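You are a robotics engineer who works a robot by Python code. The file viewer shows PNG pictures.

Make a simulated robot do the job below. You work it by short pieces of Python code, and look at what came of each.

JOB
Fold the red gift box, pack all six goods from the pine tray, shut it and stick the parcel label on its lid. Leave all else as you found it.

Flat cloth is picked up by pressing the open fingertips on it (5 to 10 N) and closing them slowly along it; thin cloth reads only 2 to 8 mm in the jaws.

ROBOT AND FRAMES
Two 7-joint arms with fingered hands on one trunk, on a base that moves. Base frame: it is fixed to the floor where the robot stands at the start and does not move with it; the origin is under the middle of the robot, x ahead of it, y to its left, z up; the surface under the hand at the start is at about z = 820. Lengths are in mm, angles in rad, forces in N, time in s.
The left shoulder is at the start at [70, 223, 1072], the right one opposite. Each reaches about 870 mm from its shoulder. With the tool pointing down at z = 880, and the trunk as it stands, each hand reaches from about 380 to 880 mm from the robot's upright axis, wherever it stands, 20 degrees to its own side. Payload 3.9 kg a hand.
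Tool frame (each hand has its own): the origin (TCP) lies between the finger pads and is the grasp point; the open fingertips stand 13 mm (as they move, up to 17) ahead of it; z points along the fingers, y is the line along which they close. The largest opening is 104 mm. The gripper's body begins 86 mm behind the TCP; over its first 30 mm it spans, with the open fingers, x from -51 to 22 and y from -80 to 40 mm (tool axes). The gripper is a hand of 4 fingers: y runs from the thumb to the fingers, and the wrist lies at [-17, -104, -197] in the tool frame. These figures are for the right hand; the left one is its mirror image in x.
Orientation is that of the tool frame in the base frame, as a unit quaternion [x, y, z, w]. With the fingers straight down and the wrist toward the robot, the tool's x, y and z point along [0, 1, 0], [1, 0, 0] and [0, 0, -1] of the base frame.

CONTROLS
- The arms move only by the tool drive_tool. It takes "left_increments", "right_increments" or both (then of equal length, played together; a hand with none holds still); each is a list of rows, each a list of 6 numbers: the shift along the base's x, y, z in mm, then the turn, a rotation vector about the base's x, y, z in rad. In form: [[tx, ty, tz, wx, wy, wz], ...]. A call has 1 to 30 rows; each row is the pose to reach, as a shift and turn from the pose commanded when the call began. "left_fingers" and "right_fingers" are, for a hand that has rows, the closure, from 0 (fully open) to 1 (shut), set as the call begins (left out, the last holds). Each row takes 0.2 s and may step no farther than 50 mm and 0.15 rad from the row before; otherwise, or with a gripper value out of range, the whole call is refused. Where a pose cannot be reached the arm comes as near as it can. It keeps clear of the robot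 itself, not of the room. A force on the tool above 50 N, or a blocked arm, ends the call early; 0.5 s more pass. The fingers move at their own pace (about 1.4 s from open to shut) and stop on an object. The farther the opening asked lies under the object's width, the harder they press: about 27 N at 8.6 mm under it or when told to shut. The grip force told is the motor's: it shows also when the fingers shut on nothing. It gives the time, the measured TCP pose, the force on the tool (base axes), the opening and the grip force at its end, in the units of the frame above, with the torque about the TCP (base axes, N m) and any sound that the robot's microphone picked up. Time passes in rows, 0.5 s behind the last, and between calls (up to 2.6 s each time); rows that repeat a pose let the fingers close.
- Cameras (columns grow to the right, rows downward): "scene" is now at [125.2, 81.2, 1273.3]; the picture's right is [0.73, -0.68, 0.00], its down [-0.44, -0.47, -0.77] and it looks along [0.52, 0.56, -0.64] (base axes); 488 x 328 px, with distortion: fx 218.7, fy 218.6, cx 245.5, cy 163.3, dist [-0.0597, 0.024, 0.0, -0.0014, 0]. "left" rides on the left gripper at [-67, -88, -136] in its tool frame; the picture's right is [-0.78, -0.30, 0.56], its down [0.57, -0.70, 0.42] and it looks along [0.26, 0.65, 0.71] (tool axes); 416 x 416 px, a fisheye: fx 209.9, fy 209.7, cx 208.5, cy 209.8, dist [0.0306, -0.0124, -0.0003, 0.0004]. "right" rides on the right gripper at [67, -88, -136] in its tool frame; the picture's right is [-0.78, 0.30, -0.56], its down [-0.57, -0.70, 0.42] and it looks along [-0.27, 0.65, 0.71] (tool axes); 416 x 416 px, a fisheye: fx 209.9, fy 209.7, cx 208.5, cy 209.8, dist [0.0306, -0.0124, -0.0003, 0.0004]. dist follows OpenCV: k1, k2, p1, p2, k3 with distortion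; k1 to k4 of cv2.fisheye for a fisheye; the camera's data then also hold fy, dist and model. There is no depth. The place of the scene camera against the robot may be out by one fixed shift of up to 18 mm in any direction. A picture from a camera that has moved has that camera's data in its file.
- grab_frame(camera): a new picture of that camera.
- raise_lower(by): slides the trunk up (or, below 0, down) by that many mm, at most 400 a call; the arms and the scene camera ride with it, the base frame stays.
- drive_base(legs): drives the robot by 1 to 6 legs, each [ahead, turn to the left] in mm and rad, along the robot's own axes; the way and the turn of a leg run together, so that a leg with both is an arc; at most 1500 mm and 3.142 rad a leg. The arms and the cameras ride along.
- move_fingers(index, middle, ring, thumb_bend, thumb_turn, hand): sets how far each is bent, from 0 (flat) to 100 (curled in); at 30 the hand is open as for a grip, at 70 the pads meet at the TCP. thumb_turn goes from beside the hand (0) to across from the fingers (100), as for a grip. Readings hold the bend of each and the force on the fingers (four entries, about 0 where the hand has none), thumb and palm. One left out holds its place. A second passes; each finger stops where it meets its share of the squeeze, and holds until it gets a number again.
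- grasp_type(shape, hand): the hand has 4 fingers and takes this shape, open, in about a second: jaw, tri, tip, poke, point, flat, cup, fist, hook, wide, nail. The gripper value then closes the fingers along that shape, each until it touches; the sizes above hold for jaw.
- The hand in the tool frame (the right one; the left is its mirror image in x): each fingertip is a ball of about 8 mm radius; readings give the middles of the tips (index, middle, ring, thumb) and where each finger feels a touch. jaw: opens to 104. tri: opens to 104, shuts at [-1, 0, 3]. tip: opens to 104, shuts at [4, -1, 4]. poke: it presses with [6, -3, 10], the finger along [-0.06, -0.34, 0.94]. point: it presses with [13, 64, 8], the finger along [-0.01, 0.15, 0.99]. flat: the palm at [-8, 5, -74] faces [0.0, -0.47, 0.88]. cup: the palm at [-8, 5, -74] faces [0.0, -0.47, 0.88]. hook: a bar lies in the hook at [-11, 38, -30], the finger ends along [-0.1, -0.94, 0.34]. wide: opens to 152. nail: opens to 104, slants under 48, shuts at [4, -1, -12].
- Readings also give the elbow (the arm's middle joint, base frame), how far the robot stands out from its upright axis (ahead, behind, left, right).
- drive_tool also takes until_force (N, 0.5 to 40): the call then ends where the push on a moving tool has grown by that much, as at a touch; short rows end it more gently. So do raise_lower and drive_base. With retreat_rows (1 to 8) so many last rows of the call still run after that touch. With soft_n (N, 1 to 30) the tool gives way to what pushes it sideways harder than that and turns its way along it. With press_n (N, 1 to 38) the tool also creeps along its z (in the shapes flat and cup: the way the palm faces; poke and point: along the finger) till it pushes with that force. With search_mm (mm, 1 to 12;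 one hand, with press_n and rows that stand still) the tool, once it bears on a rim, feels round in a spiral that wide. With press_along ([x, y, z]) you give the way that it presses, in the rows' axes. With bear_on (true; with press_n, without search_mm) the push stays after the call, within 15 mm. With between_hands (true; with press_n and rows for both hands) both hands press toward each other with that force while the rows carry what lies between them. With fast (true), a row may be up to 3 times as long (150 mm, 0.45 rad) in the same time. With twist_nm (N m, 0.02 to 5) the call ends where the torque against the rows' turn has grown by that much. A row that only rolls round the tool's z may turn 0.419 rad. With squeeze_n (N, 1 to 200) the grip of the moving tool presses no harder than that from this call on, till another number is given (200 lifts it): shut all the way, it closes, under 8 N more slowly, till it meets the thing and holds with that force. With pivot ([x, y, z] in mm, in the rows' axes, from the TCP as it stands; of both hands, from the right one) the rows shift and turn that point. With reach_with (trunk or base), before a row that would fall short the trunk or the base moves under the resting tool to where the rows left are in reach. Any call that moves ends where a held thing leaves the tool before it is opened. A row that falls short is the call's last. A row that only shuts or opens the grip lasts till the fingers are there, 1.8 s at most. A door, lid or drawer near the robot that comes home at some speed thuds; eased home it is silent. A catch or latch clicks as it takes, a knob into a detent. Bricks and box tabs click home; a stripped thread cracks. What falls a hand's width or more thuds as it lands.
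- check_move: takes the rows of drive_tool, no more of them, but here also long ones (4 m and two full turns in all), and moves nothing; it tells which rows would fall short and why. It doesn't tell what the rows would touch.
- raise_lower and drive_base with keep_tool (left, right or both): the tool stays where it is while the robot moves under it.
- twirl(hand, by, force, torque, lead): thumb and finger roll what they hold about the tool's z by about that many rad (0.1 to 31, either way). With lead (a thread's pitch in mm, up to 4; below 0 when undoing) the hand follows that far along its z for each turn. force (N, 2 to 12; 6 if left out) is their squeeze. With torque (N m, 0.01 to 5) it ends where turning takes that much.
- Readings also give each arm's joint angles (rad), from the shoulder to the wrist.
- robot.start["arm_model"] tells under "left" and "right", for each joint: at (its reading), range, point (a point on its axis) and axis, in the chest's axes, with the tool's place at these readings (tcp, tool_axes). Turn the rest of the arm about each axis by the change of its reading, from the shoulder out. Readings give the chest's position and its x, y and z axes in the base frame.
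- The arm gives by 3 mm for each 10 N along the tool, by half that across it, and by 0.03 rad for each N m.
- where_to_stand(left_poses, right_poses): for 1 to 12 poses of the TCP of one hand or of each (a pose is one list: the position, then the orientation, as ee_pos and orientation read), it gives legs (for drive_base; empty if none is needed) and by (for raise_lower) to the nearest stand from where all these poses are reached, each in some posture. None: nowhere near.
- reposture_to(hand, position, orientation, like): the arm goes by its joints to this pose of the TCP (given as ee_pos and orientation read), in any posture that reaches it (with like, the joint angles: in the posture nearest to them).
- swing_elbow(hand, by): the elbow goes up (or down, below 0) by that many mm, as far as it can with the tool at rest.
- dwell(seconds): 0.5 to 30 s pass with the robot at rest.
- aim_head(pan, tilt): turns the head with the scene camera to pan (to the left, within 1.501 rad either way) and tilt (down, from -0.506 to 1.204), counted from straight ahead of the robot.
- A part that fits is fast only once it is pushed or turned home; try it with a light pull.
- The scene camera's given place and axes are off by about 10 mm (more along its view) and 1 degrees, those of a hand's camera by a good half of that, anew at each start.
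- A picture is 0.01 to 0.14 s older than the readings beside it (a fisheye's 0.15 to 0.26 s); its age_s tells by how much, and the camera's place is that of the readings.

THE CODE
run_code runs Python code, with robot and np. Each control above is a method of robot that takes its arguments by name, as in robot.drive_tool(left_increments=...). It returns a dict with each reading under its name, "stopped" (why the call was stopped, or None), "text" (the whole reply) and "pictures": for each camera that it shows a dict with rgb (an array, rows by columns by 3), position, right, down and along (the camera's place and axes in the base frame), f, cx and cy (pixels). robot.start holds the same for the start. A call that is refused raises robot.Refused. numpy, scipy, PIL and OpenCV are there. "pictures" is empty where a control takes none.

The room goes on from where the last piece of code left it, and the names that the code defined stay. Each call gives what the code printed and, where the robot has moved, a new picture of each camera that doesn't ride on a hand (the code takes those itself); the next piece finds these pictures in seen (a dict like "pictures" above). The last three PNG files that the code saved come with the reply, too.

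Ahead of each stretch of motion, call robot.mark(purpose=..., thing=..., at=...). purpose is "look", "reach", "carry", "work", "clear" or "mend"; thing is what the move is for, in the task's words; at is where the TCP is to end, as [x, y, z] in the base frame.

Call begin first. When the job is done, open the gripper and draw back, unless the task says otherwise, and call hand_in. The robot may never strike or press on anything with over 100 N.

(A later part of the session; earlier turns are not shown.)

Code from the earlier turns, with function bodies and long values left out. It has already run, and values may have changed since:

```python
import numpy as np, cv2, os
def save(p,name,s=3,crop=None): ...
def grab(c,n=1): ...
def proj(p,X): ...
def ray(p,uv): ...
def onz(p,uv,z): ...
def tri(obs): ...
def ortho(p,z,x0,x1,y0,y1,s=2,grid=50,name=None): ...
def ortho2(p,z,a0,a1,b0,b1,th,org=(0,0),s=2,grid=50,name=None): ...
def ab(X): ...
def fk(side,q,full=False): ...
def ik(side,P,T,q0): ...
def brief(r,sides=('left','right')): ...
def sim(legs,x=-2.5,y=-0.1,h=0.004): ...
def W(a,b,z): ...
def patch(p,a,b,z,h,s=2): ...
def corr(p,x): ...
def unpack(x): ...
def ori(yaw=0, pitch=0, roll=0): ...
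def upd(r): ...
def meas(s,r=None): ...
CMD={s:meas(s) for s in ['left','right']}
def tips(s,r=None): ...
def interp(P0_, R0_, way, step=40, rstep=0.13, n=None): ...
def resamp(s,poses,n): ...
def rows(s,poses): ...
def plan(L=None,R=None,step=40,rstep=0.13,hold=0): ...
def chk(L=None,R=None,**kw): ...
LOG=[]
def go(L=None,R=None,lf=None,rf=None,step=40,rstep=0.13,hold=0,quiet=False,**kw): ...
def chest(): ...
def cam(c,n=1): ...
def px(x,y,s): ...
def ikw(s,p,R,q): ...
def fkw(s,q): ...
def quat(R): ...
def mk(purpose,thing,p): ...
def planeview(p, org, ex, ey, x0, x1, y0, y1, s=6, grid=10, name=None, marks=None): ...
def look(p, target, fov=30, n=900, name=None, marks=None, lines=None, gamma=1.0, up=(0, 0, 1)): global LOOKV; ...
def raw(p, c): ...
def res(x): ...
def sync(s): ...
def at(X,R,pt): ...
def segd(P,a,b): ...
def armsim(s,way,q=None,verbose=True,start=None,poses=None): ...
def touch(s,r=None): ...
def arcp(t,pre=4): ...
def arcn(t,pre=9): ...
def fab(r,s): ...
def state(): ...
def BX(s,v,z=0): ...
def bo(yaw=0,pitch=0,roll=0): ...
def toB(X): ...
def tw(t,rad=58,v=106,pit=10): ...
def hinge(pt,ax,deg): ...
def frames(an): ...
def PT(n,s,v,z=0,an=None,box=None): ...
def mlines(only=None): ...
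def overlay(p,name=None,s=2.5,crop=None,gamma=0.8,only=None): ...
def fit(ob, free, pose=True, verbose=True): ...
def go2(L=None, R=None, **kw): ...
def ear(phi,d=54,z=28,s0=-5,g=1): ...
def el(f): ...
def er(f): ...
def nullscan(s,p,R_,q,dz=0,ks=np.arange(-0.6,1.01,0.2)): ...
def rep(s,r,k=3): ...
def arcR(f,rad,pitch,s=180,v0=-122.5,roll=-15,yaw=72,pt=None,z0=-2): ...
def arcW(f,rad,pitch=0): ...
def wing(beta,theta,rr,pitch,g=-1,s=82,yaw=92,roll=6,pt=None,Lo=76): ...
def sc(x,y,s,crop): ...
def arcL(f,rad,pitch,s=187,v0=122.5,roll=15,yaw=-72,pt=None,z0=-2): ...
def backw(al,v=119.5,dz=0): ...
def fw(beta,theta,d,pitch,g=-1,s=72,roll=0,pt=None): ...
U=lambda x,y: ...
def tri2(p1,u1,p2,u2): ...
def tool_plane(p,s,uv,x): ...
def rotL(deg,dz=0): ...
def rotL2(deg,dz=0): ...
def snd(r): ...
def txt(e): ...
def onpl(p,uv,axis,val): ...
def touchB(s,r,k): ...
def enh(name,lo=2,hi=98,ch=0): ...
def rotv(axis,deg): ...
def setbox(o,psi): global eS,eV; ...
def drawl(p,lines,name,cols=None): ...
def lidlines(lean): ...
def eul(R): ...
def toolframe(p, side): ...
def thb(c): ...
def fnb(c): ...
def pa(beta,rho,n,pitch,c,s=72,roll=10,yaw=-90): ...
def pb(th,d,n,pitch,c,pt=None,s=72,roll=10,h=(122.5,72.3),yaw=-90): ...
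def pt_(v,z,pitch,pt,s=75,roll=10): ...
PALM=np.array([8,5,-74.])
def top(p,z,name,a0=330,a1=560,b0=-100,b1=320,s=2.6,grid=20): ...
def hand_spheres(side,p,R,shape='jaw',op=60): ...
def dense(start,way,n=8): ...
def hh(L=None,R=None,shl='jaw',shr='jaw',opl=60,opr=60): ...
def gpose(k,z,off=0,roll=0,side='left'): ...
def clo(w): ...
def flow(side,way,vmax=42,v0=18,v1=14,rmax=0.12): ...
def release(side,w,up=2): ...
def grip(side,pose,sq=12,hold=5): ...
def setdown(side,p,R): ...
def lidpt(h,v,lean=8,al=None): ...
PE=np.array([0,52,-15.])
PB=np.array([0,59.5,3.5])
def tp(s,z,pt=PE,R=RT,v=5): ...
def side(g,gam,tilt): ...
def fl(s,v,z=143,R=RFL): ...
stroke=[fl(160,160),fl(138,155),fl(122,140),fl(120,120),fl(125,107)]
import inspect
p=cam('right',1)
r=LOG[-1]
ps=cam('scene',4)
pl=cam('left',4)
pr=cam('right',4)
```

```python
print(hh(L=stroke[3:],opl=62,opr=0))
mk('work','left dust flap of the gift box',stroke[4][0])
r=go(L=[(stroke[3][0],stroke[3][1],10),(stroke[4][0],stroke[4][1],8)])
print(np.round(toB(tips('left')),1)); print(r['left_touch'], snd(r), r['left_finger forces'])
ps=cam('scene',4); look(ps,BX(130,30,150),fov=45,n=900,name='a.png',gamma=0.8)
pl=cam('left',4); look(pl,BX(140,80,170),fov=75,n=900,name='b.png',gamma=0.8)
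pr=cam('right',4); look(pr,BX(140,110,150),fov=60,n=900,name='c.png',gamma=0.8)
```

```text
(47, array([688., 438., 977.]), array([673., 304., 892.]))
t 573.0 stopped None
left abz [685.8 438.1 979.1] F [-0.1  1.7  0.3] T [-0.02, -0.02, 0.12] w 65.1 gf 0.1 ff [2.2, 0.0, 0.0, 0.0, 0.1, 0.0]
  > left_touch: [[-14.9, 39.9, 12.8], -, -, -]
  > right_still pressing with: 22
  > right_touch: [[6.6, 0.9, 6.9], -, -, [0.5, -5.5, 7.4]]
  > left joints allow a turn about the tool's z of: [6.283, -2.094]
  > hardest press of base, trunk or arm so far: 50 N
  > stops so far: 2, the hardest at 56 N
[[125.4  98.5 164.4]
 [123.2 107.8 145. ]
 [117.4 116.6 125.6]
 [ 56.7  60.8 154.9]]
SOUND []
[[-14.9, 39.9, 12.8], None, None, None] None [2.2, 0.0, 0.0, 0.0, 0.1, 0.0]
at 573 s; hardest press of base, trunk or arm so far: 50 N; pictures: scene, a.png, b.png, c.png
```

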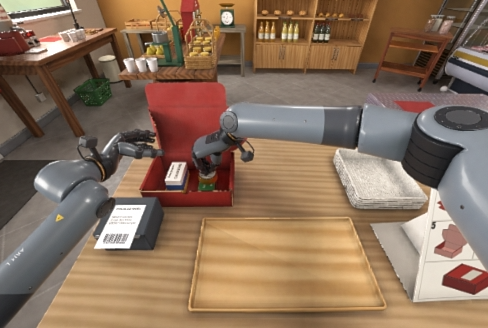

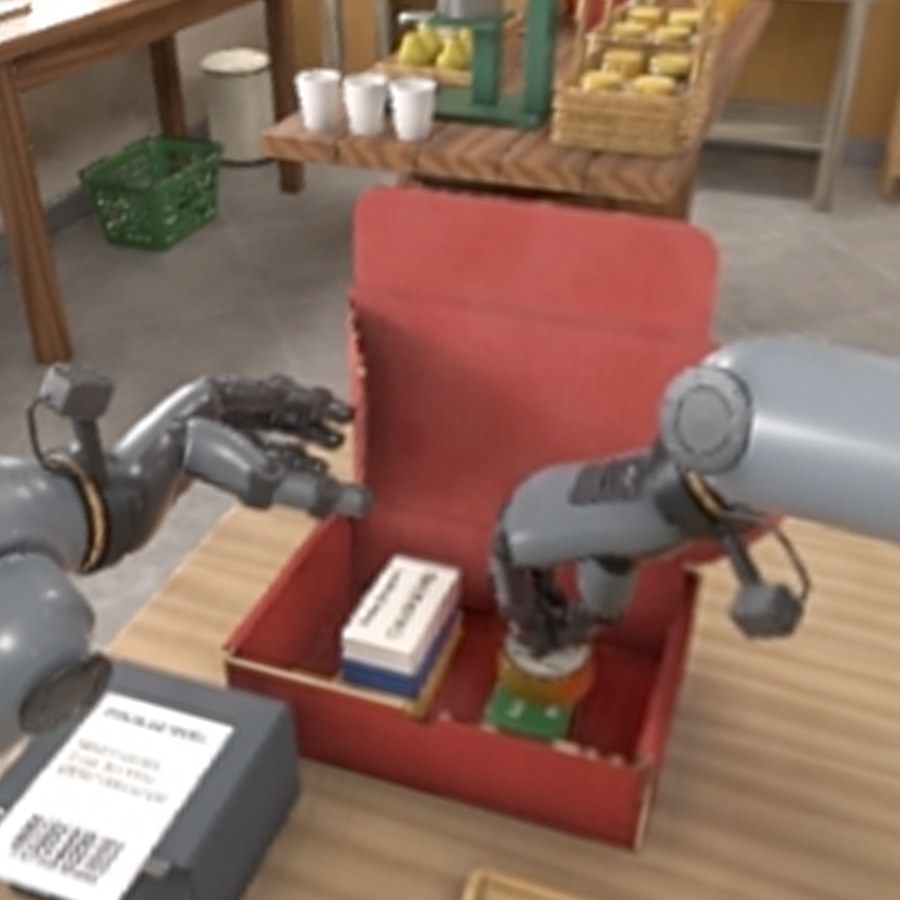

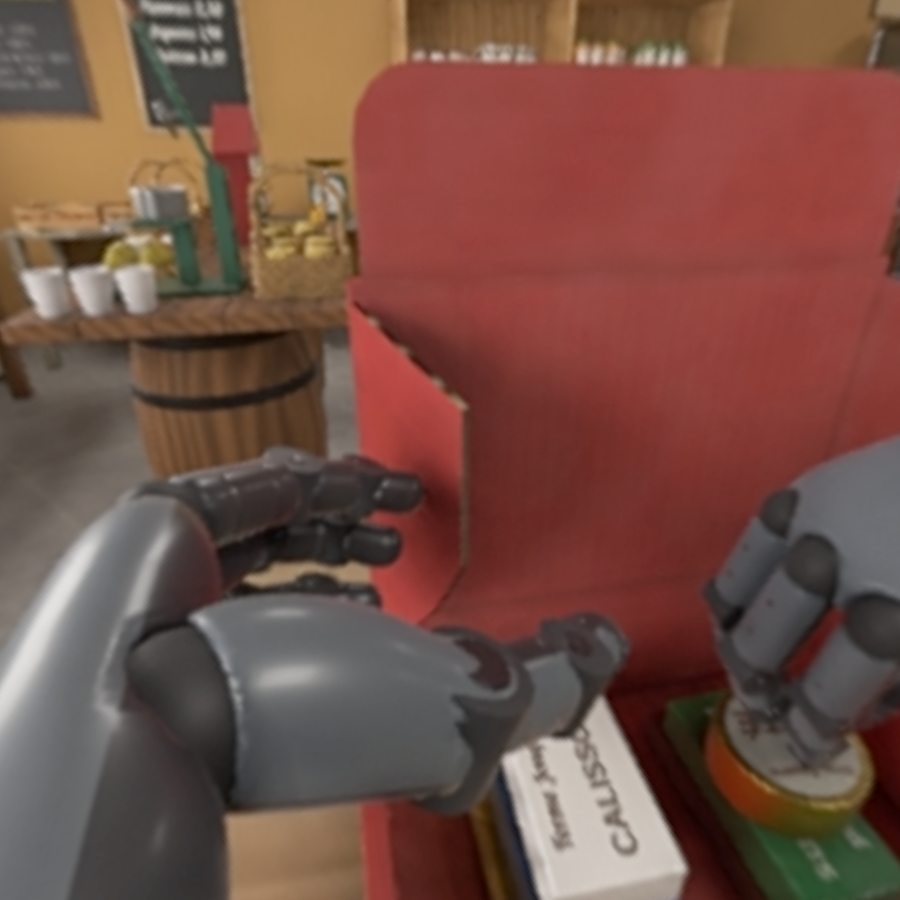

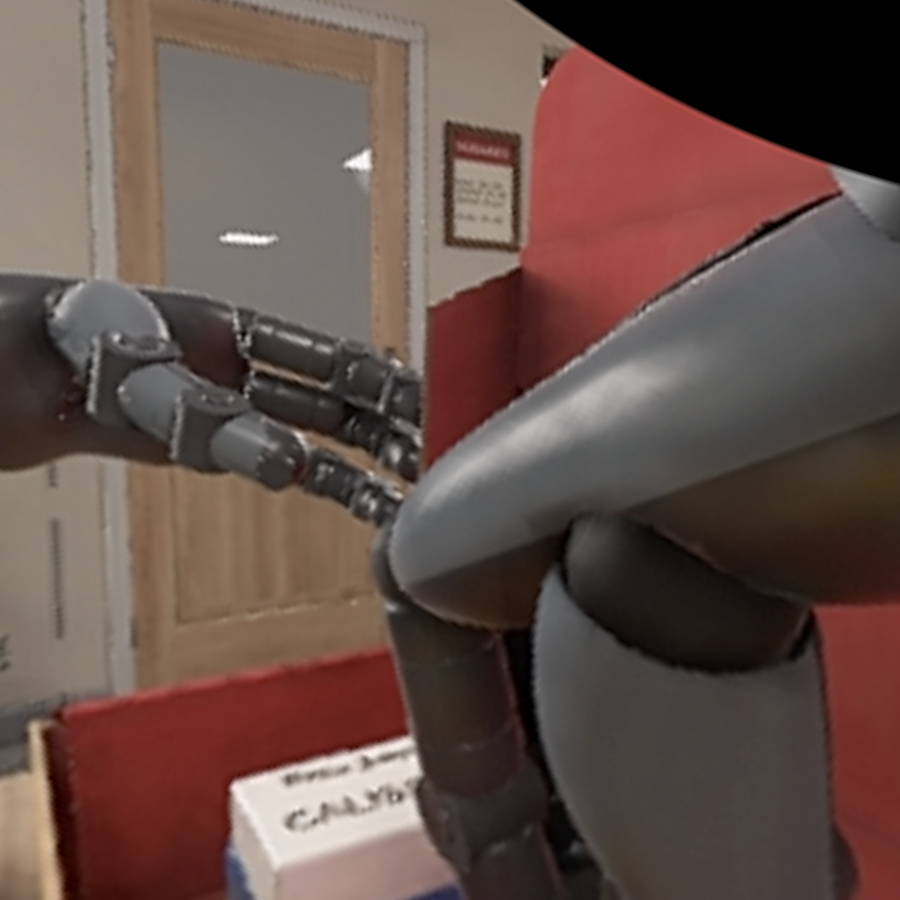

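```python
hs=hand_spheres('left',np.zeros(3),np.eye(3),'jaw',104)
print(type(hs),len(hs))
try:
    print(np.round(hs[0]),np.round(hs[1]))
except Exception as e: print(hs)
print(np.round(tp(184,308)[0],1), np.round(toB(tp(184,308)[0]),1))
print(np.round(toB(lidpt(153,0,8,95)),1) if True else 0)
print(np.round(CMD['right'][1],2))
```

```text
<class 'tuple'> 2
[[  17. -104. -197.]
 [ -67.  -88. -136.]
 [ -25.  -96. -166.]
 [  12.  -60. -140.]
 [  10.  -25. -110.]
 [  12.   15.  -90.]
 [   0.  -35.  -60.]
 [   0. -104.    0.]
 [   0.  -77.  -30.]
 [ -11.  104.    2.]
 [ -11.   83.  -28.]
 [ -11.   42.  -62.]
 [  11.  104.    2.]
 [  11.   83.  -28.]
 [  11.   42.  -62.]
 [  34.  104.    2.]
 [  34.   83.  -28.]
 [  34.   42.  -62.]] [48 25 20 36 40 38 26 11 16 12 12 12 12 12 12 12 12 12]
[ 768.4  356.8 1077.5] [172.8   5.  255. ]
[182.1  -0.  224. ]
[[-0.99  0.01  0.14]
 [ 0.02  0.99  0.1 ]
 [-0.14  0.1  -0.98]]
at 573 s; hardest press of base, trunk or arm so far: 50 N; pictures: none, as the robot has not moved
```

```python
FLAP=np.array([(2,10),(10,25),(20,33),(40,49),(62,63),(120,64),(143,0)],float)
HINGE=np.array([167.,72.])
def cardpts(al=95,phL=58,phR=0,tau=0,hinge=None,parts=False):
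    hg=HINGE if hinge is None else np.array(hinge,float)
    a=np.radians(al); u=np.array([-np.cos(a),0,np.sin(a)]); n=np.array([-np.sin(a),0,-np.cos(a)]); ev=np.array([0,1.,0]); o=np.array([hg[0],0,hg[1]])
    P={}
    P['lid']=np.array([o+h*u+v*ev for h in np.arange(0,154,7.65) for v in np.linspace(-112.5,112.5,31)])
    for nm,g,ph in (('fL',1,phL),('fR',-1,phR)):
        p=np.radians(ph); d=g*np.cos(p)*ev+np.sin(p)*n
        P[nm]=np.array([o+h*u+g*112.5*ev+w*d for h in np.arange(2,143.1,4.7) for w in np.linspace(0,np.interp(h,FLAP[:,0],FLAP[:,1]),9)])
    t=np.radians(tau); d=np.cos(t)*u+np.sin(t)*n
    P['tuck']=np.array([o+153*u+w*d+v*ev for w in np.linspace(0,68,11) for v in np.linspace(-105,105,29)])
    P['walls']=np.array([[s,g*v,73.5] for g in (1,-1) for v in (115,124) for s in np.arange(0,160,6)]+[[-3,v,73.] for v in np.arange(-122,123,6)])
    P={k:np.array([BX(*x) for x in v]) for k,v in P.items()}
    return P
def cclear(sd,way,op=60,start=None,P=None,skip=(),shape='jaw',n=8,verbose=True,**kw):
    P=P or cardpts(**kw)
    D=dense(start or CMD[sd],way,n) if way else [start or CMD[sd]]
    out={}
    for k,pts in P.items():
        if k in skip: continue
        best=(1e9,None,None)
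        for i,(p,R) in enumerate(D):
            C,rad=hand_spheres(sd,p,R,shape,op)
            d=np.linalg.norm(C[:,None]-pts[None],axis=2).min(1)-rad
            j=d.argmin()
            if d[j]<best[0]: best=(round(float(d[j])),round(i/n,1),int(j))
        out[k]=best
    return out
RT=bo(-15,62,0)
# left: back off, rise, go over the tuck's edge
wl=[fl(112,140),fl(92,175,160),(BX(85,170,255),bo(5,35,-35)),tp(150,322,R=RT),tp(184,308,R=RT)]
print(cclear('left',wl[1:],op=55,start=wl[0],phL=60))
for w in wl: print(np.round(toB(w[0])))
armsim('left',wl)
# right: lift out, go behind the right flap
def rp(s,v,z,R): return (at(BX(s,v,z),R,np.array([7.,8,4])),R)
for pit,rol,yaw in ((30,-25,90),(30,0,90),(30,25,90),(20,-25,90),(35,-25,80),(35,-15,70)):
    RP=bo(yaw,pit,rol)
    print((yaw,pit,rol),np.round(RP[:,2],2))
    for (s,v,al,ph) in ((192,-160,95,0),(160,-160,85,25),(138,-155,85,45),(122,-140,85,70),(120,-120,90,90),(125,-104,95,110)):
        print('   ',(s,v),cclear('right',None,op=8,start=rp(s,v,155,RP),al=al,phR=ph,tau=55,skip=('fL','walls')))
```

```text
{'lid': (19, 3.4, 7), 'fL': (-5, 0.0, 9), 'fR': (120, 3.4, 7), 'tuck': (2, 3.2, 9), 'walls': (51, 0.0, 15)}
[ 79. 118. 154.]
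[ 59. 154. 171.]
[ 85. 170. 255.]
[139.   8. 269.]
[173.   8. 255.]
[655. 506. 994.] e0 el[122. 671. 991.] wr[ 464.  610. 1045.] card665 [-0.13  1.08  0.03  2.11  0.86 -0.44  1.6 ]
[ 668.  514. 1036.] e0 el[ 139.  698. 1067.] wr[ 482.  624. 1092.] card665 [-0.08  1.36 -0.01  2.06  0.95 -0.27  1.34]
[ 681.  522. 1078.] e0 el[ 154.  702. 1160.] wr[ 499.  634. 1142.] card664 [ 0.03  1.69 -0.16  1.99  0.99 -0.03  1.15]
[ 713.  425. 1086.] e0 el[217. 649. 984.] wr[ 510.  512. 1115.] card662 [ 0.27  1.   -0.24  2.05  0.2  -0.44  1.05]
[ 769.  360. 1078.] e0 el[274. 561. 925.] wr[ 558.  435. 1078.] card590 [ 0.44  0.61 -0.34  1.81 -0.24 -0.38  0.94]
(90, 30, -25) [ 0.42  0.45 -0.78]
    (192, -160) {'lid': (30, 0.0, 10), 'fR': (-9, 0.0, 10), 'tuck': (44, 0.0, 11)}
    (160, -160) {'lid': (32, 0.0, 10), 'fR': (-6, 0.0, 10), 'tuck': (44, 0.0, 11)}
    (138, -155) {'lid': (32, 0.0, 13), 'fR': (-9, 0.0, 10), 'tuck': (43, 0.0, 14)}
    (122, -140) {'lid': (21, 0.0, 16), 'fR': (-8, 0.0, 10), 'tuck': (31, 0.0, 14)}
    (120, -120) {'lid': (8, 0.0, 15), 'fR': (-10, 0.0, 10), 'tuck': (14, 0.0, 17)}
    (125, -104) {'lid': (2, 0.0, 15), 'fR': (-5, 0.0, 16), 'tuck': (9, 0.0, 17)}
(90, 30, 0) [ 0.    0.5  -0.87]
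    (192, -160) {'lid': (33, 0.0, 10), 'fR': (-2, 0.0, 10), 'tuck': (47, 0.0, 11)}
    (160, -160) {'lid': (32, 0.0, 10), 'fR': (5, 0.0, 9), 'tuck': (47, 0.0, 11)}
    (138, -155) {'lid': (27, 0.0, 13), 'fR': (0, 0.0, 10), 'tuck': (42, 0.0, 14)}
    (122, -140) {'lid': (13, 0.0, 16), 'fR': (-2, 0.0, 10), 'tuck': (27, 0.0, 14)}
    (120, -120) {'lid': (-5, 0.0, 16), 'fR': (-7, 0.0, 16), 'tuck': (7, 0.0, 17)}
    (125, -104) {'lid': (-4, 0.0, 15), 'fR': (-8, 0.0, 13), 'tuck': (-6, 0.0, 17)}
(90, 30, 25) [-0.42  0.46 -0.78]
    (192, -160) {'lid': (38, 0.0, 10), 'fR': (3, 0.0, 9), 'tuck': (52, 0.0, 10)}
    (160, -160) {'lid': (34, 0.0, 10), 'fR': (7, 0.0, 9), 'tuck': (50, 0.0, 10)}
    (138, -155) {'lid': (24, 0.0, 13), 'fR': (2, 0.0, 9), 'tuck': (40, 0.0, 11)}
    (122, -140) {'lid': (8, 0.0, 13), 'fR': (2, 0.0, 10), 'tuck': (23, 0.0, 14)}
    (120, -120) {'lid': (-7, 0.0, 16), 'fR': (-10, 0.0, 15), 'tuck': (2, 0.0, 14)}
    (125, -104) {'lid': (-14, 0.0, 5), 'fR': (-12, 0.0, 5), 'tuck': (-6, 0.0, 5)}
(90, 20, -25) [ 0.42  0.31 -0.85]
    (192, -160) {'lid': (24, 0.0, 10), 'fR': (-7, 0.0, 10), 'tuck': (34, 0.0, 11)}
    (160, -160) {'lid': (27, 0.0, 10), 'fR': (-9, 0.0, 10), 'tuck': (34, 0.0, 11)}
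    (138, -155) {'lid': (25, 0.0, 13), 'fR': (-8, 0.0, 10), 'tuck': (30, 0.0, 14)}
    (122, -140) {'lid': (12, 0.0, 16), 'fR': (-8, 0.0, 10), 'tuck': (17, 0.0, 17)}
    (120, -120) {'lid': (6, 0.0, 15), 'fR': (-10, 0.0, 13), 'tuck': (2, 0.0, 17)}
    (125, -104) {'lid': (3, 0.0, 15), 'fR': (-9, 0.0, 13), 'tuck': (4, 0.0, 5)}
(80, 35, -25) [ 0.51  0.44 -0.74]
    (192, -160) {'lid': (30, 0.0, 10), 'fR': (-9, 0.0, 10), 'tuck': (45, 0.0, 11)}
    (160, -160) {'lid': (32, 0.0, 10), 'fR': (-5, 0.0, 10), 'tuck': (45, 0.0, 11)}
    (138, -155) {'lid': (36, 0.0, 13), 'fR': (-9, 0.0, 10), 'tuck': (44, 0.0, 11)}
    (122, -140) {'lid': (29, 0.0, 16), 'fR': (-8, 0.0, 10), 'tuck': (35, 0.0, 14)}
    (120, -120) {'lid': (16, 0.0, 15), 'fR': (-10, 0.0, 10), 'tuck': (23, 0.0, 17)}
    (125, -104) {'lid': (7, 0.0, 15), 'fR': (-2, 0.0, 9), 'tuck': (15, 0.0, 17)}
(70, 35, -15) [ 0.43  0.43 -0.79]
    (192, -160) {'lid': (30, 0.0, 10), 'fR': (-8, 0.0, 10), 'tuck': (44, 0.0, 11)}
    (160, -160) {'lid': (31, 0.0, 10), 'fR': (-1, 0.0, 10), 'tuck': (44, 0.0, 11)}
    (138, -155) {'lid': (35, 0.0, 10), 'fR': (-6, 0.0, 10), 'tuck': (42, 0.0, 11)}
    (122, -140) {'lid': (30, 0.0, 13), 'fR': (-6, 0.0, 10), 'tuck': (32, 0.0, 11)}
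    (120, -120) {'lid': (18, 0.0, 16), 'fR': (-9, 0.0, 10), 'tuck': (24, 0.0, 14)}
    (125, -104) {'lid': (8, 0.0, 15), 'fR': (-3, 0.0, 10), 'tuck': (15, 0.0, 17)}
at 573 s; hardest press of base, trunk or arm so far: 50 N; pictures: none, as the robot has not moved
```

```python
_hs0=hand_spheres
PT=np.array([13.,63,0])
def hand_spheres(side,p,R,shape='jaw',op=60):
    if shape!='point': return _hs0(side,p,R,shape,op)
    C=np.array([[-17,-104,-197],[67,-88,-136],[25,-96,-166],[-12,-60,-140],[-10,-25,-110],[-12,15,-90],[0,-35,-60],[0,-15,-25],[13,63,0],[13,59,-22],[13,51,-44],[13,38,-66],[-11,30,-25],[-35,30,-27],[-11,38,-66],[-35,38,-68]],float)
    rad=np.array([48,25,20,36,40,38,26,14,8,9.5,11,13,12,12,13,13])
    if side=='left': C[:,0]*=-1
    return p+C@R.T,rad
def pp(s,v,z,R): return (at(BX(s,v,z),R,PT),R)
wl=[fl(114,138),fl(96,178,162),(BX(85,170,255),bo(5,35,-35)),tp(148,324,R=RT)]
wr=[(BX(77,-55,118),bo(88,10,-6)),pp(110,-130,165,bo(76,16,0)),pp(135,-212,170,bo(68,20,6))]
print('L',cclear('left',wl[1:],op=55,start=wl[0],phL=60))
print('R',cclear('right',wr,op=8,phL=60))
print(hh(L=wl,R=wr,opl=55,opr=8))
armsim('right',wr+[pp(178,-205,165,bo(64,20,10)),pp(196,-168,160,bo(62,20,12)),pp(160,-163,160,bo(64,20,10)),pp(138,-155,160,bo(66,20,6)),pp(122,-140,160,bo(68,20,0)),pp(120,-120,160,bo(68,20,0)),pp(124,-104,160,bo(68,20,0))])
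for (s,v,al,ph,R) in ((196,-168,95,0,bo(62,20,12)),(160,-163,85,28,bo(64,20,10)),(138,-155,85,48,bo(66,20,6)),(122,-140,85,72,bo(68,20,0)),(120,-120,90,92,bo(68,20,0)),(124,-104,95,112,bo(68,20,0))):
    print((s,v),cclear('right',None,shape='point',start=pp(s,v,160,R),al=al,phR=ph,tau=55,skip=('fL','walls')))
```

```text
L {'lid': (47, 0.0, 9), 'fL': (-5, 0.0, 9), 'fR': (133, 2.5, 7), 'tuck': (13, 2.2, 15), 'walls': (50, 0.0, 15)}
R {'lid': (33, 1.2, 16), 'fL': (134, 0.0, 17), 'fR': (19, 1.6, 16), 'tuck': (43, 1.2, 17), 'walls': (29, 0.0, 8)}
(54, array([686., 442., 977.]), array([673., 303., 899.]))
[672. 297. 940.] e0 el[ 421.  -89. 1175.] wr[ 663.  160. 1117.] card131 [ 1.58  0.63 -1.42  1.39  2.12 -0.71 -0.72]
[702. 160. 970.] e0 el[ 385. -179. 1173.] wr[ 681.    6. 1130.] card94 [ 1.46  0.95 -1.31  1.45  2.28 -0.79 -0.8 ]
[758.  89. 964.] e0 el[ 393. -167. 1146.] wr[ 731.  -80. 1107.] card64 [ 1.37  0.87 -1.19  1.06  2.41 -0.97 -0.9 ]
[720. 138. 960.] e0 el[ 379. -189. 1160.] wr[ 687.  -27. 1106.] card72 [ 1.4   0.97 -1.29  1.41  2.34 -0.73 -0.76]
[709. 188. 961.] e0 el[ 385. -177. 1179.] wr[ 661.   29. 1110.] card95 [ 1.5   0.95 -1.42  1.56  2.21 -0.53 -0.62]
(196, -168) {'lid': (51, 0.0, 8), 'fR': (9, 0.0, 9), 'tuck': (79, 0.0, 9)}
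(160, -163) {'lid': (43, 0.0, 8), 'fR': (17, 0.0, 8), 'tuck': (74, 0.0, 9)}
(138, -155) {'lid': (40, 0.0, 8), 'fR': (10, 0.0, 8), 'tuck': (69, 0.0, 9)}
(122, -140) {'lid': (38, 0.0, 8), 'fR': (7, 0.0, 8), 'tuck': (63, 0.0, 10)}
(120, -120) {'lid': (40, 0.0, 8), 'fR': (1, 0.0, 8), 'tuck': (57, 0.0, 10)}
(124, -104) {'lid': (40, 0.0, 13), 'fR': (3, 0.0, 8), 'tuck': (49, 0.0, 5)}
at 573 s; hardest press of base, trunk or arm so far: 50 N; pictures: none, as the robot has not moved
```

```python
wr=[(BX(77,-55,120),bo(88,10,-6)),pp(100,-120,200,bo(74,16,0)),pp(140,-172,228,bo(62,20,8))]
print('R',cclear('right',wr,op=8,phL=60),cclear('right',None,shape='point',start=wr[-1],phL=60))
print(hh(L=wl,R=wr,opl=55,opr=8))
armsim('right',wr+[pp(196,-168,215,bo(60,20,10)),pp(196,-168,165,bo(60,20,10))])
mk('reach','tuck flap of the gift box',wl[-1][0])
r=go(L=flow('left',wl,vmax=40,v0=14,v1=16),R=flow('right',wr,vmax=36,v0=16,v1=14),lf=0.0,rstep=0.14)
sync('right')
print(np.round(toB(tips('left')),1),np.round(toB(tips('right')),1),snd(r))
ps=cam('scene',4); look(ps,BX(130,0,170),fov=48,n=900,name='a.png',gamma=0.8)
pl=cam('left',4); look(pl,BX(170,0,230),fov=95,n=900,name='b.png',gamma=0.8)
pr=cam('right',4); look(pr,BX(150,-20,190),fov=85,n=900,name='c.png',gamma=0.8)
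```

```text
R {'lid': (41, 1.2, 15), 'fL': (134, 0.0, 17), 'fR': (32, 1.9, 15), 'tuck': (46, 1.2, 17), 'walls': (29, 0.0, 8)} {'lid': (64, 0.0, 8), 'fL': (280, 0.0, 8), 'fR': (42, 0.0, 8), 'tuck': (70, 0.0, 8), 'walls': (154, 0.0, 8)}
(54, array([686., 442., 977.]), array([673., 303., 900.]))
[672. 297. 942.] e0 el[ 421.  -89. 1176.] wr[ 663.  160. 1119.] card132 [ 1.58  0.64 -1.42  1.39  2.12 -0.71 -0.72]
[684. 213. 984.] e0 el[ 394. -158. 1191.] wr[ 664.   64. 1150.] card121 [ 1.56  0.89 -1.38  1.52  2.2  -0.72 -0.67]
[ 704.  146. 1016.] e0 el[ 371. -194. 1194.] wr[ 672.  -13. 1169.] card116 [ 1.52  1.04 -1.31  1.5   2.31 -0.76 -0.65]
[ 745.  125. 1021.] e0 el[ 383. -179. 1182.] wr[ 706.  -41. 1165.] card108 [ 1.49  0.96 -1.27  1.28  2.37 -0.83 -0.67]
[772. 127. 964.] e0 el[ 402. -149. 1149.] wr[ 733.  -40. 1107.] card71 [ 1.41  0.81 -1.24  1.07  2.36 -0.85 -0.79]
t 577.0 stopped None
left abz [ 734.2  359.5 1093.4] F [ 0.4 -0.1  0. ] T [-0.02, -0.03, 0.02] w 101.0 gf 0.2 ff [0.1, 0.1, 0.0, 0.1, 0.1, 0.0]
right abz [ 718.3  122.2 1011.8] F [-0.5  0.3  0.5] T [-0.06, 0.01, 0.02] w 0.2 gf 12.2 ff [0.0, 0.0, 0.0, 0.2, 0.1, 0.1]
  > left joints allow a turn about the tool's z of: [5.585, -1.047]
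  > right joints allow a turn about the tool's z of: [0.524, -1.047]
  > hardest press of base, trunk or arm so far: 50 N
  > stops so far: 2, the hardest at 56 N
SOUND []
[[164.3 -12.2 320.3]
 [172.1   9.5 321.3]
 [176.4  33.4 323.7]
 [111.8  14.7 217.6]] [[ 118.8 -223.6  188.4]
 [ 135.5 -231.4  185.9]
 [ 152.4 -239.4  187.6]
 [ 122.4 -233.3  186. ]] None
at 577 s; hardest press of base, trunk or arm so far: 50 N; pictures: scene, a.png, b.png, c.png
```

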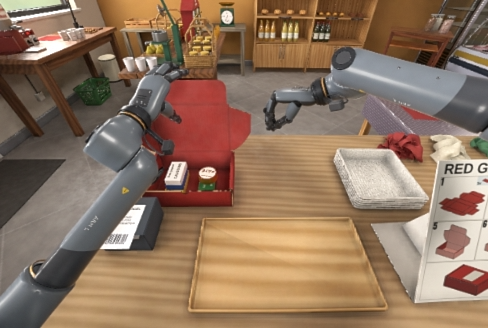

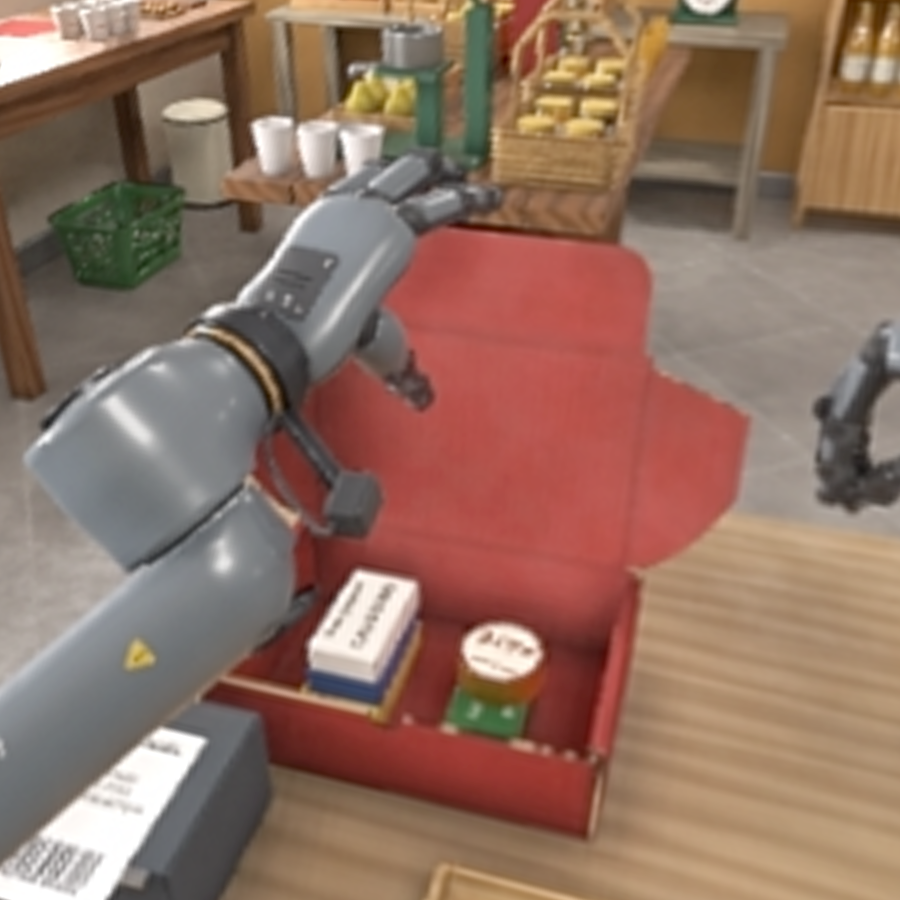

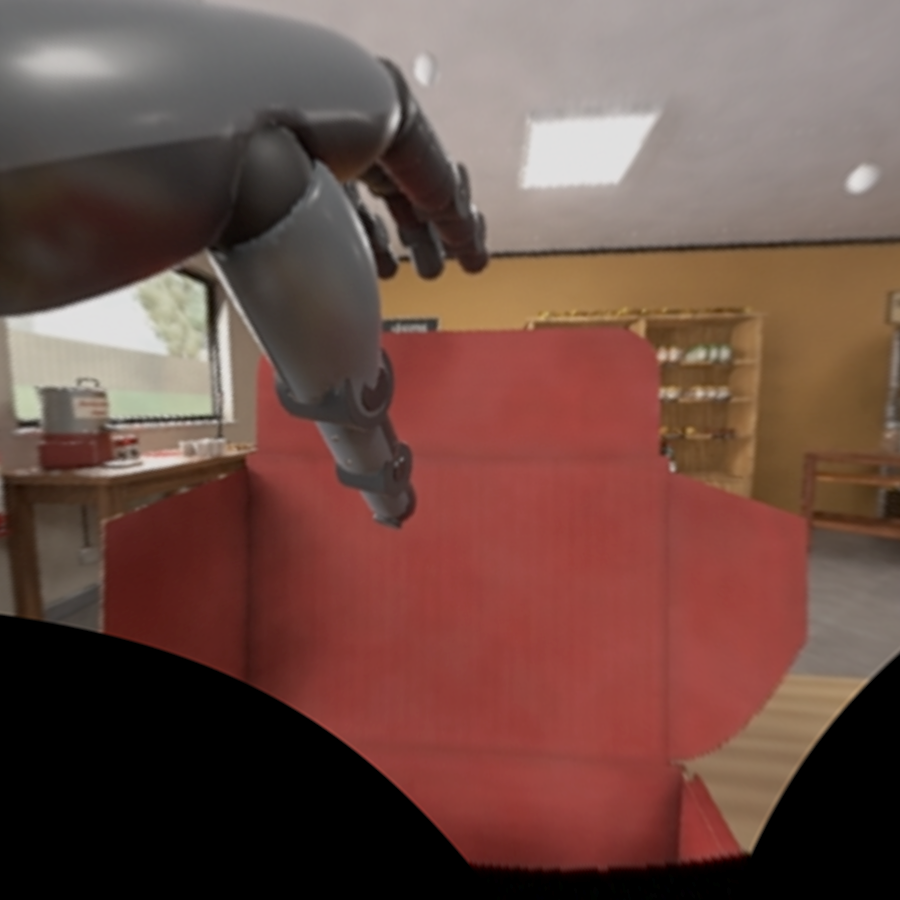

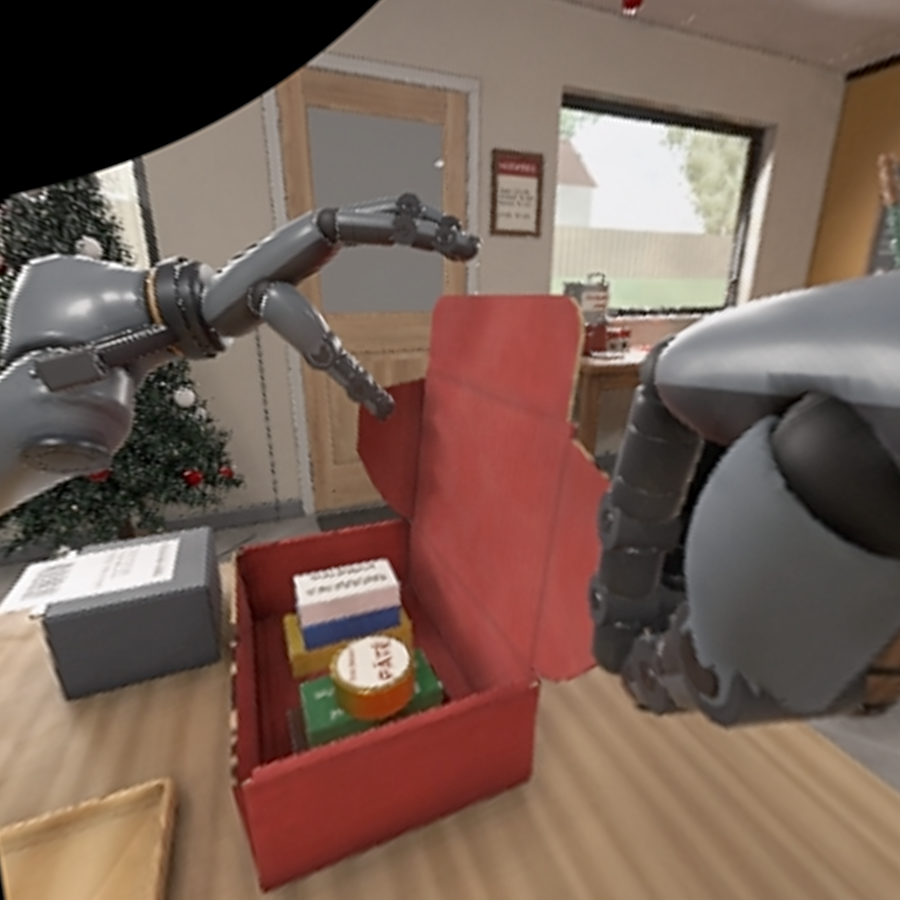

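```python
def cardlines(al=95,phL=58,phR=0,tau=0,hinge=None):
    hg=HINGE if hinge is None else np.array(hinge,float)
    a=np.radians(al); u=np.array([-np.cos(a),0,np.sin(a)]); n=np.array([-np.sin(a),0,-np.cos(a)]); ev=np.array([0,1.,0]); o=np.array([hg[0],0,hg[1]])
    Ls=[[o+112.5*ev,o+153*u+112.5*ev,o+153*u-112.5*ev,o-112.5*ev,o+112.5*ev]]
    for g,ph in ((1,phL),(-1,phR)):
        p=np.radians(ph); d=g*np.cos(p)*ev+np.sin(p)*n
        Ls.append([o+h*u+g*112.5*ev+w*d for h,w in FLAP])
    t=np.radians(tau); d=np.cos(t)*u+np.sin(t)*n; c=o+153*u
    Ls.append([c+105*ev,c+105*ev+48*d,c+99*ev+62*d,c+85*ev+68*d,c-85*ev+68*d,c-99*ev+62*d,c-105*ev+48*d,c-105*ev])
    Ls.append([[-3,124,73],[160,124,73.5]]); Ls.append([[-3,-124,73],[160,-124,73.5]]); Ls.append([[-3,124,73],[-3,-124,73],[0,-124,-2],[160,-124,-2]])
    return [np.array([BX(*x) for x in L]) for L in Ls]
try:
    look(pr,BX(150,-20,190),fov=70,n=1000,name='c.png',gamma=0.8,lines=cardlines(93,55))
    look(pl,BX(170,0,200),fov=95,n=1000,name='b.png',gamma=0.8,lines=cardlines(93,55))
    look(ps,BX(130,0,170),fov=42,n=1000,name='a.png',gamma=0.8,lines=cardlines(93,55))
except Exception as e:
    import traceback; traceback.print_exc()
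```

```text
at 577 s; hardest press of base, trunk or arm so far: 50 N; pictures: c.png, b.png, a.png
```

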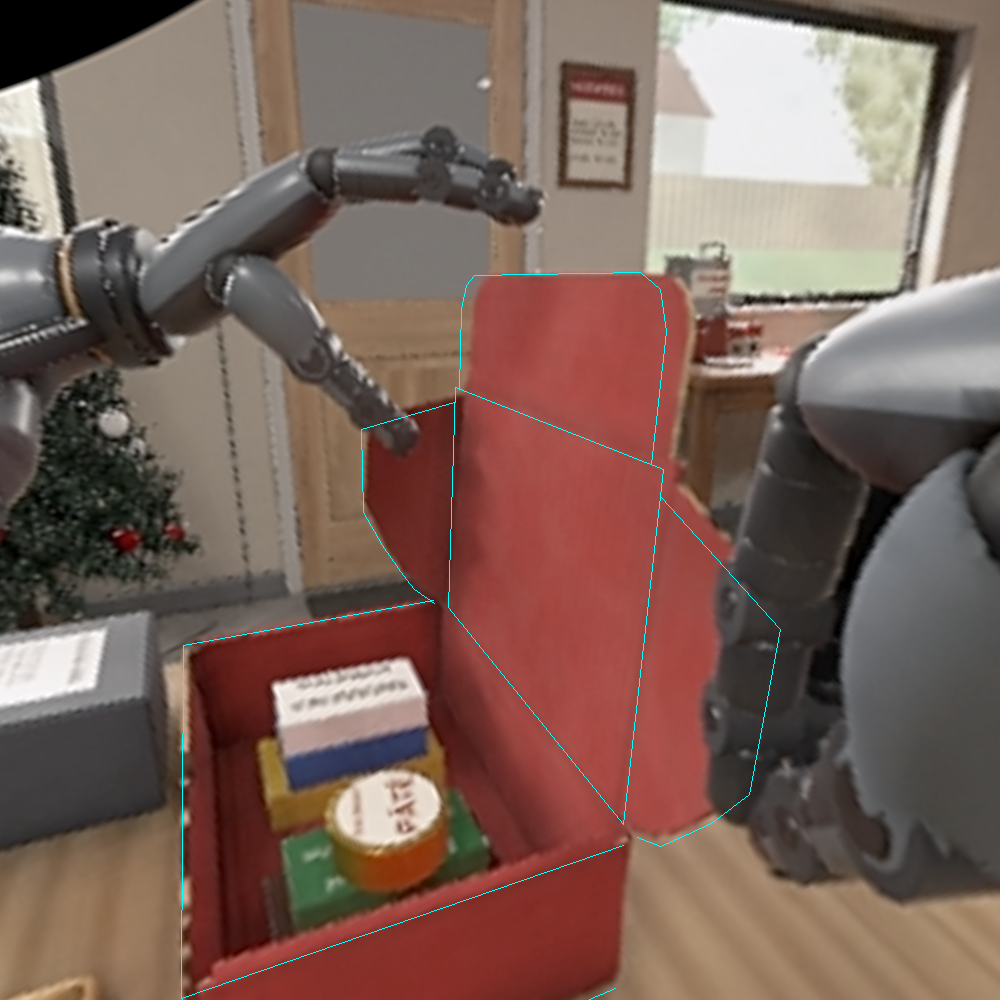

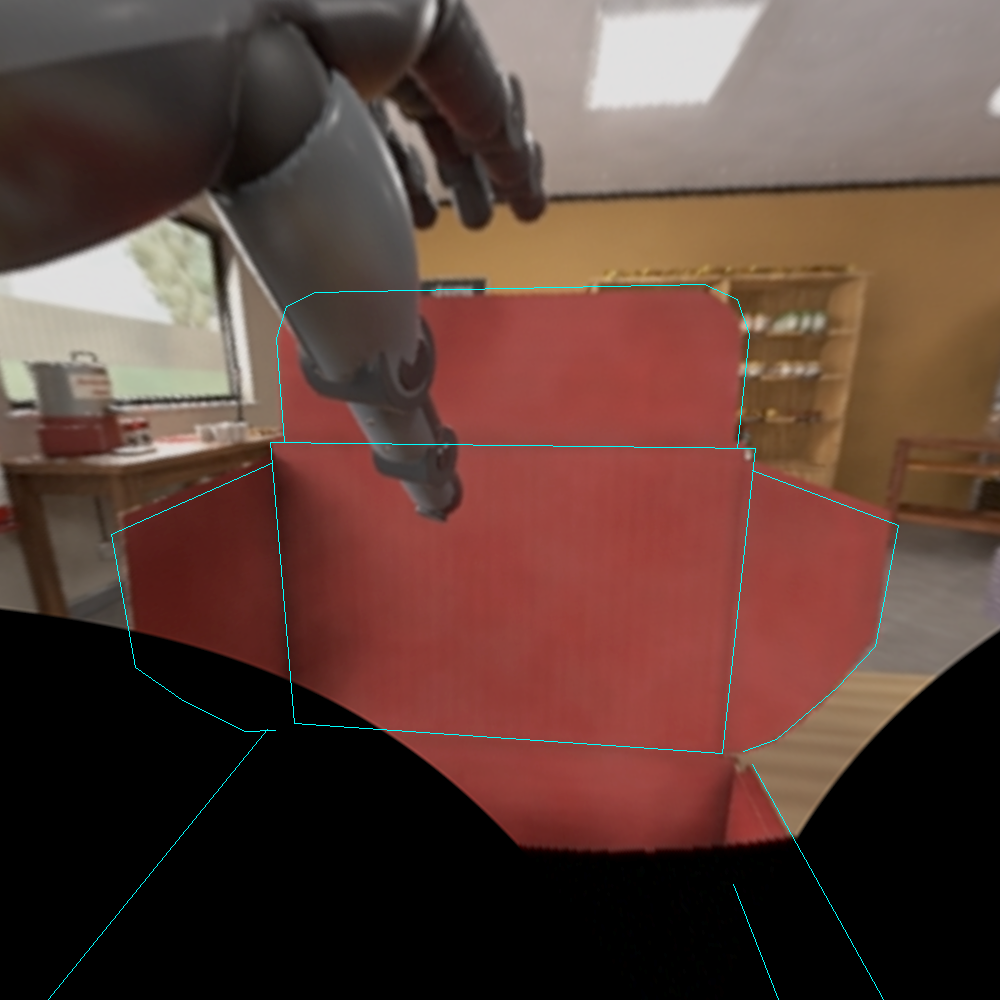

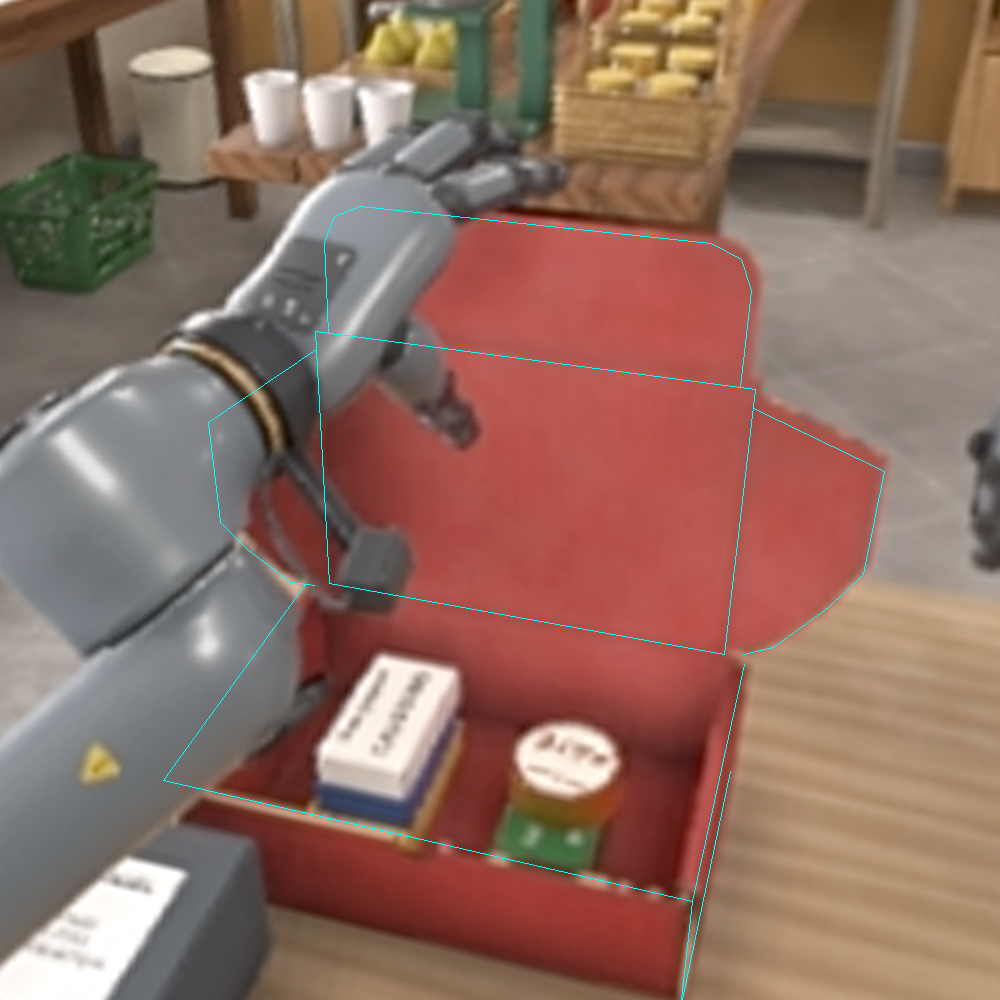

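```python
w=[tp(178,312,R=RT)+(20,),tp(189,300,R=RT)+(14,),tp(176,286,R=RT)+(7,),tp(160,276,R=RT)+(8,)]
mk('work','tuck flap of the gift box',w[-1][0])
r=go(L=w)
print(np.round(toB(tips('left')),1),r['left_touch'],snd(r))
ps=cam('scene',3); look(ps,BX(130,0,170),fov=48,n=800,name='a.png',gamma=0.8)
pr=cam('right',3); look(pr,BX(150,-20,190),fov=70,n=1000,name='c.png',gamma=0.8,lines=cardlines(100,57,0,45))
```

```text
t 579.5 stopped None
left abz [ 740.7  359.2 1058.5] F [-0.6  1.4 19.1] T [-0.23, -0.32, 0.0] w 94.6 gf 0.1 ff [18.2, 0.1, 0.7, 0.1, 0.0, 0.1]
  > left_touch: [[-12.9, 58.0, -10.0], -, [35.3, 52.1, -21.8], -]
  > left joints allow a turn about the tool's z of: [5.585, -0.698]
  > hardest press of base, trunk or arm so far: 50 N
  > stops so far: 2, the hardest at 56 N
SOUND []
[[169.1 -13.1 293.8]
 [177.2   9.6 287.3]
 [180.7  32.9 289.2]
 [119.2  14.  181.3]] [[-12.9, 58.0, -10.0], None, [35.3, 52.1, -21.8], None] None
at 580 s; hardest press of base, trunk or arm so far: 50 N; pictures: scene, a.png, c.png
```

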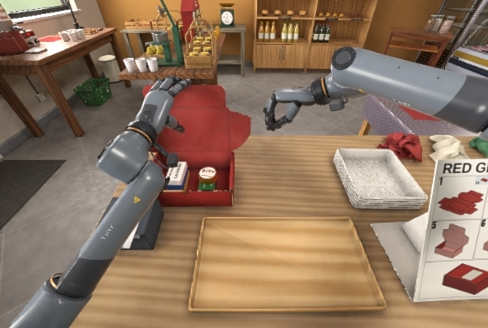

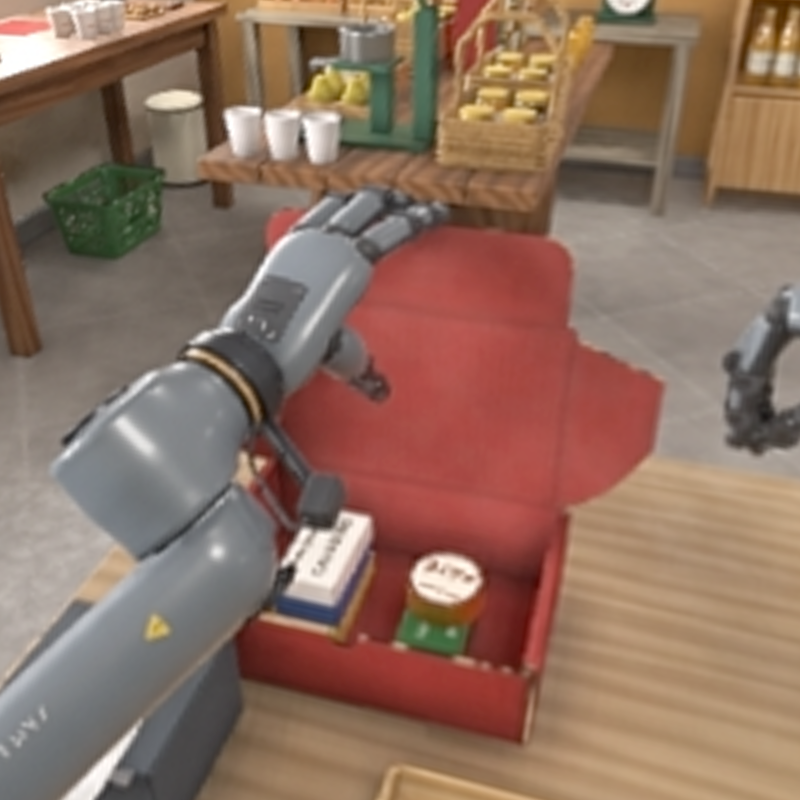

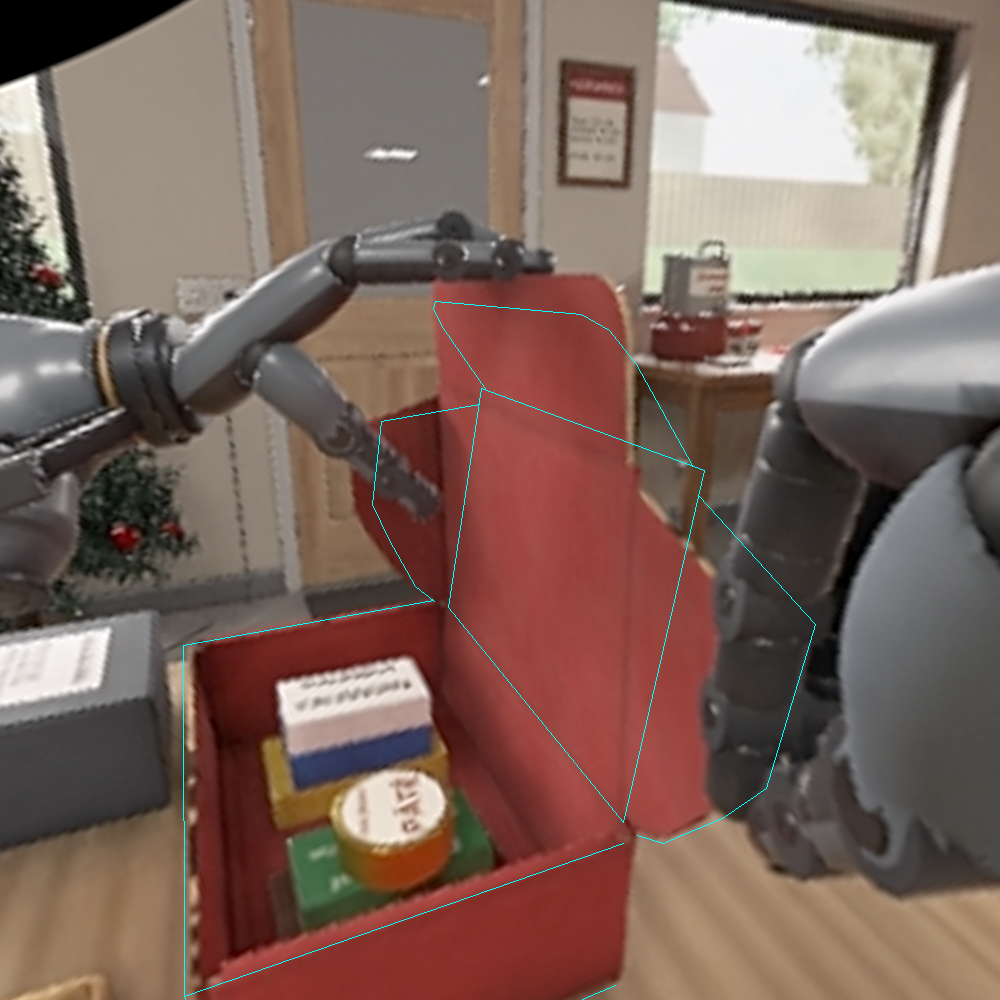

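```python
w=[tp(146,268,R=RT)+(5,)]
mk('work','tuck flap of the gift box',w[-1][0])
r=go(L=w)
print(np.round(toB(tips('left')),1),r['left_touch'],snd(r))
ps=cam('scene',3); look(ps,BX(130,0,170),fov=48,n=800,name='a.png',gamma=0.8)
pr=cam('right',3); look(pr,BX(150,-20,190),fov=70,n=1000,name='c.png',gamma=0.8,lines=cardlines(95,57,0,45))
```

```text
t 581.4 stopped None
left abz [ 725.   360.4 1055.5] F [-2.1 -0.  23.8] T [-0.21, -0.53, -0.04] w 95.4 gf 0.0 ff [21.7, 0.0, 2.0, 0.0, 0.1, 0.1]
  > left_touch: [[-13.3, 59.5, -10.1], -, [34.3, 53.1, -22.3], -]
  > left joints allow a turn about the tool's z of: [5.585, -0.698]
  > hardest press of base, trunk or arm so far: 50 N
  > stops so far: 2, the hardest at 56 N
SOUND []
[[153.9 -10.9 293.4]
 [160.9  10.6 284.6]
 [164.4  34.  286.6]
 [105.   15.8 178.1]] [[-13.3, 59.5, -10.1], None, [34.3, 53.1, -22.3], None] None
at 582 s; hardest press of base, trunk or arm so far: 50 N; pictures: scene, a.png, c.png
```

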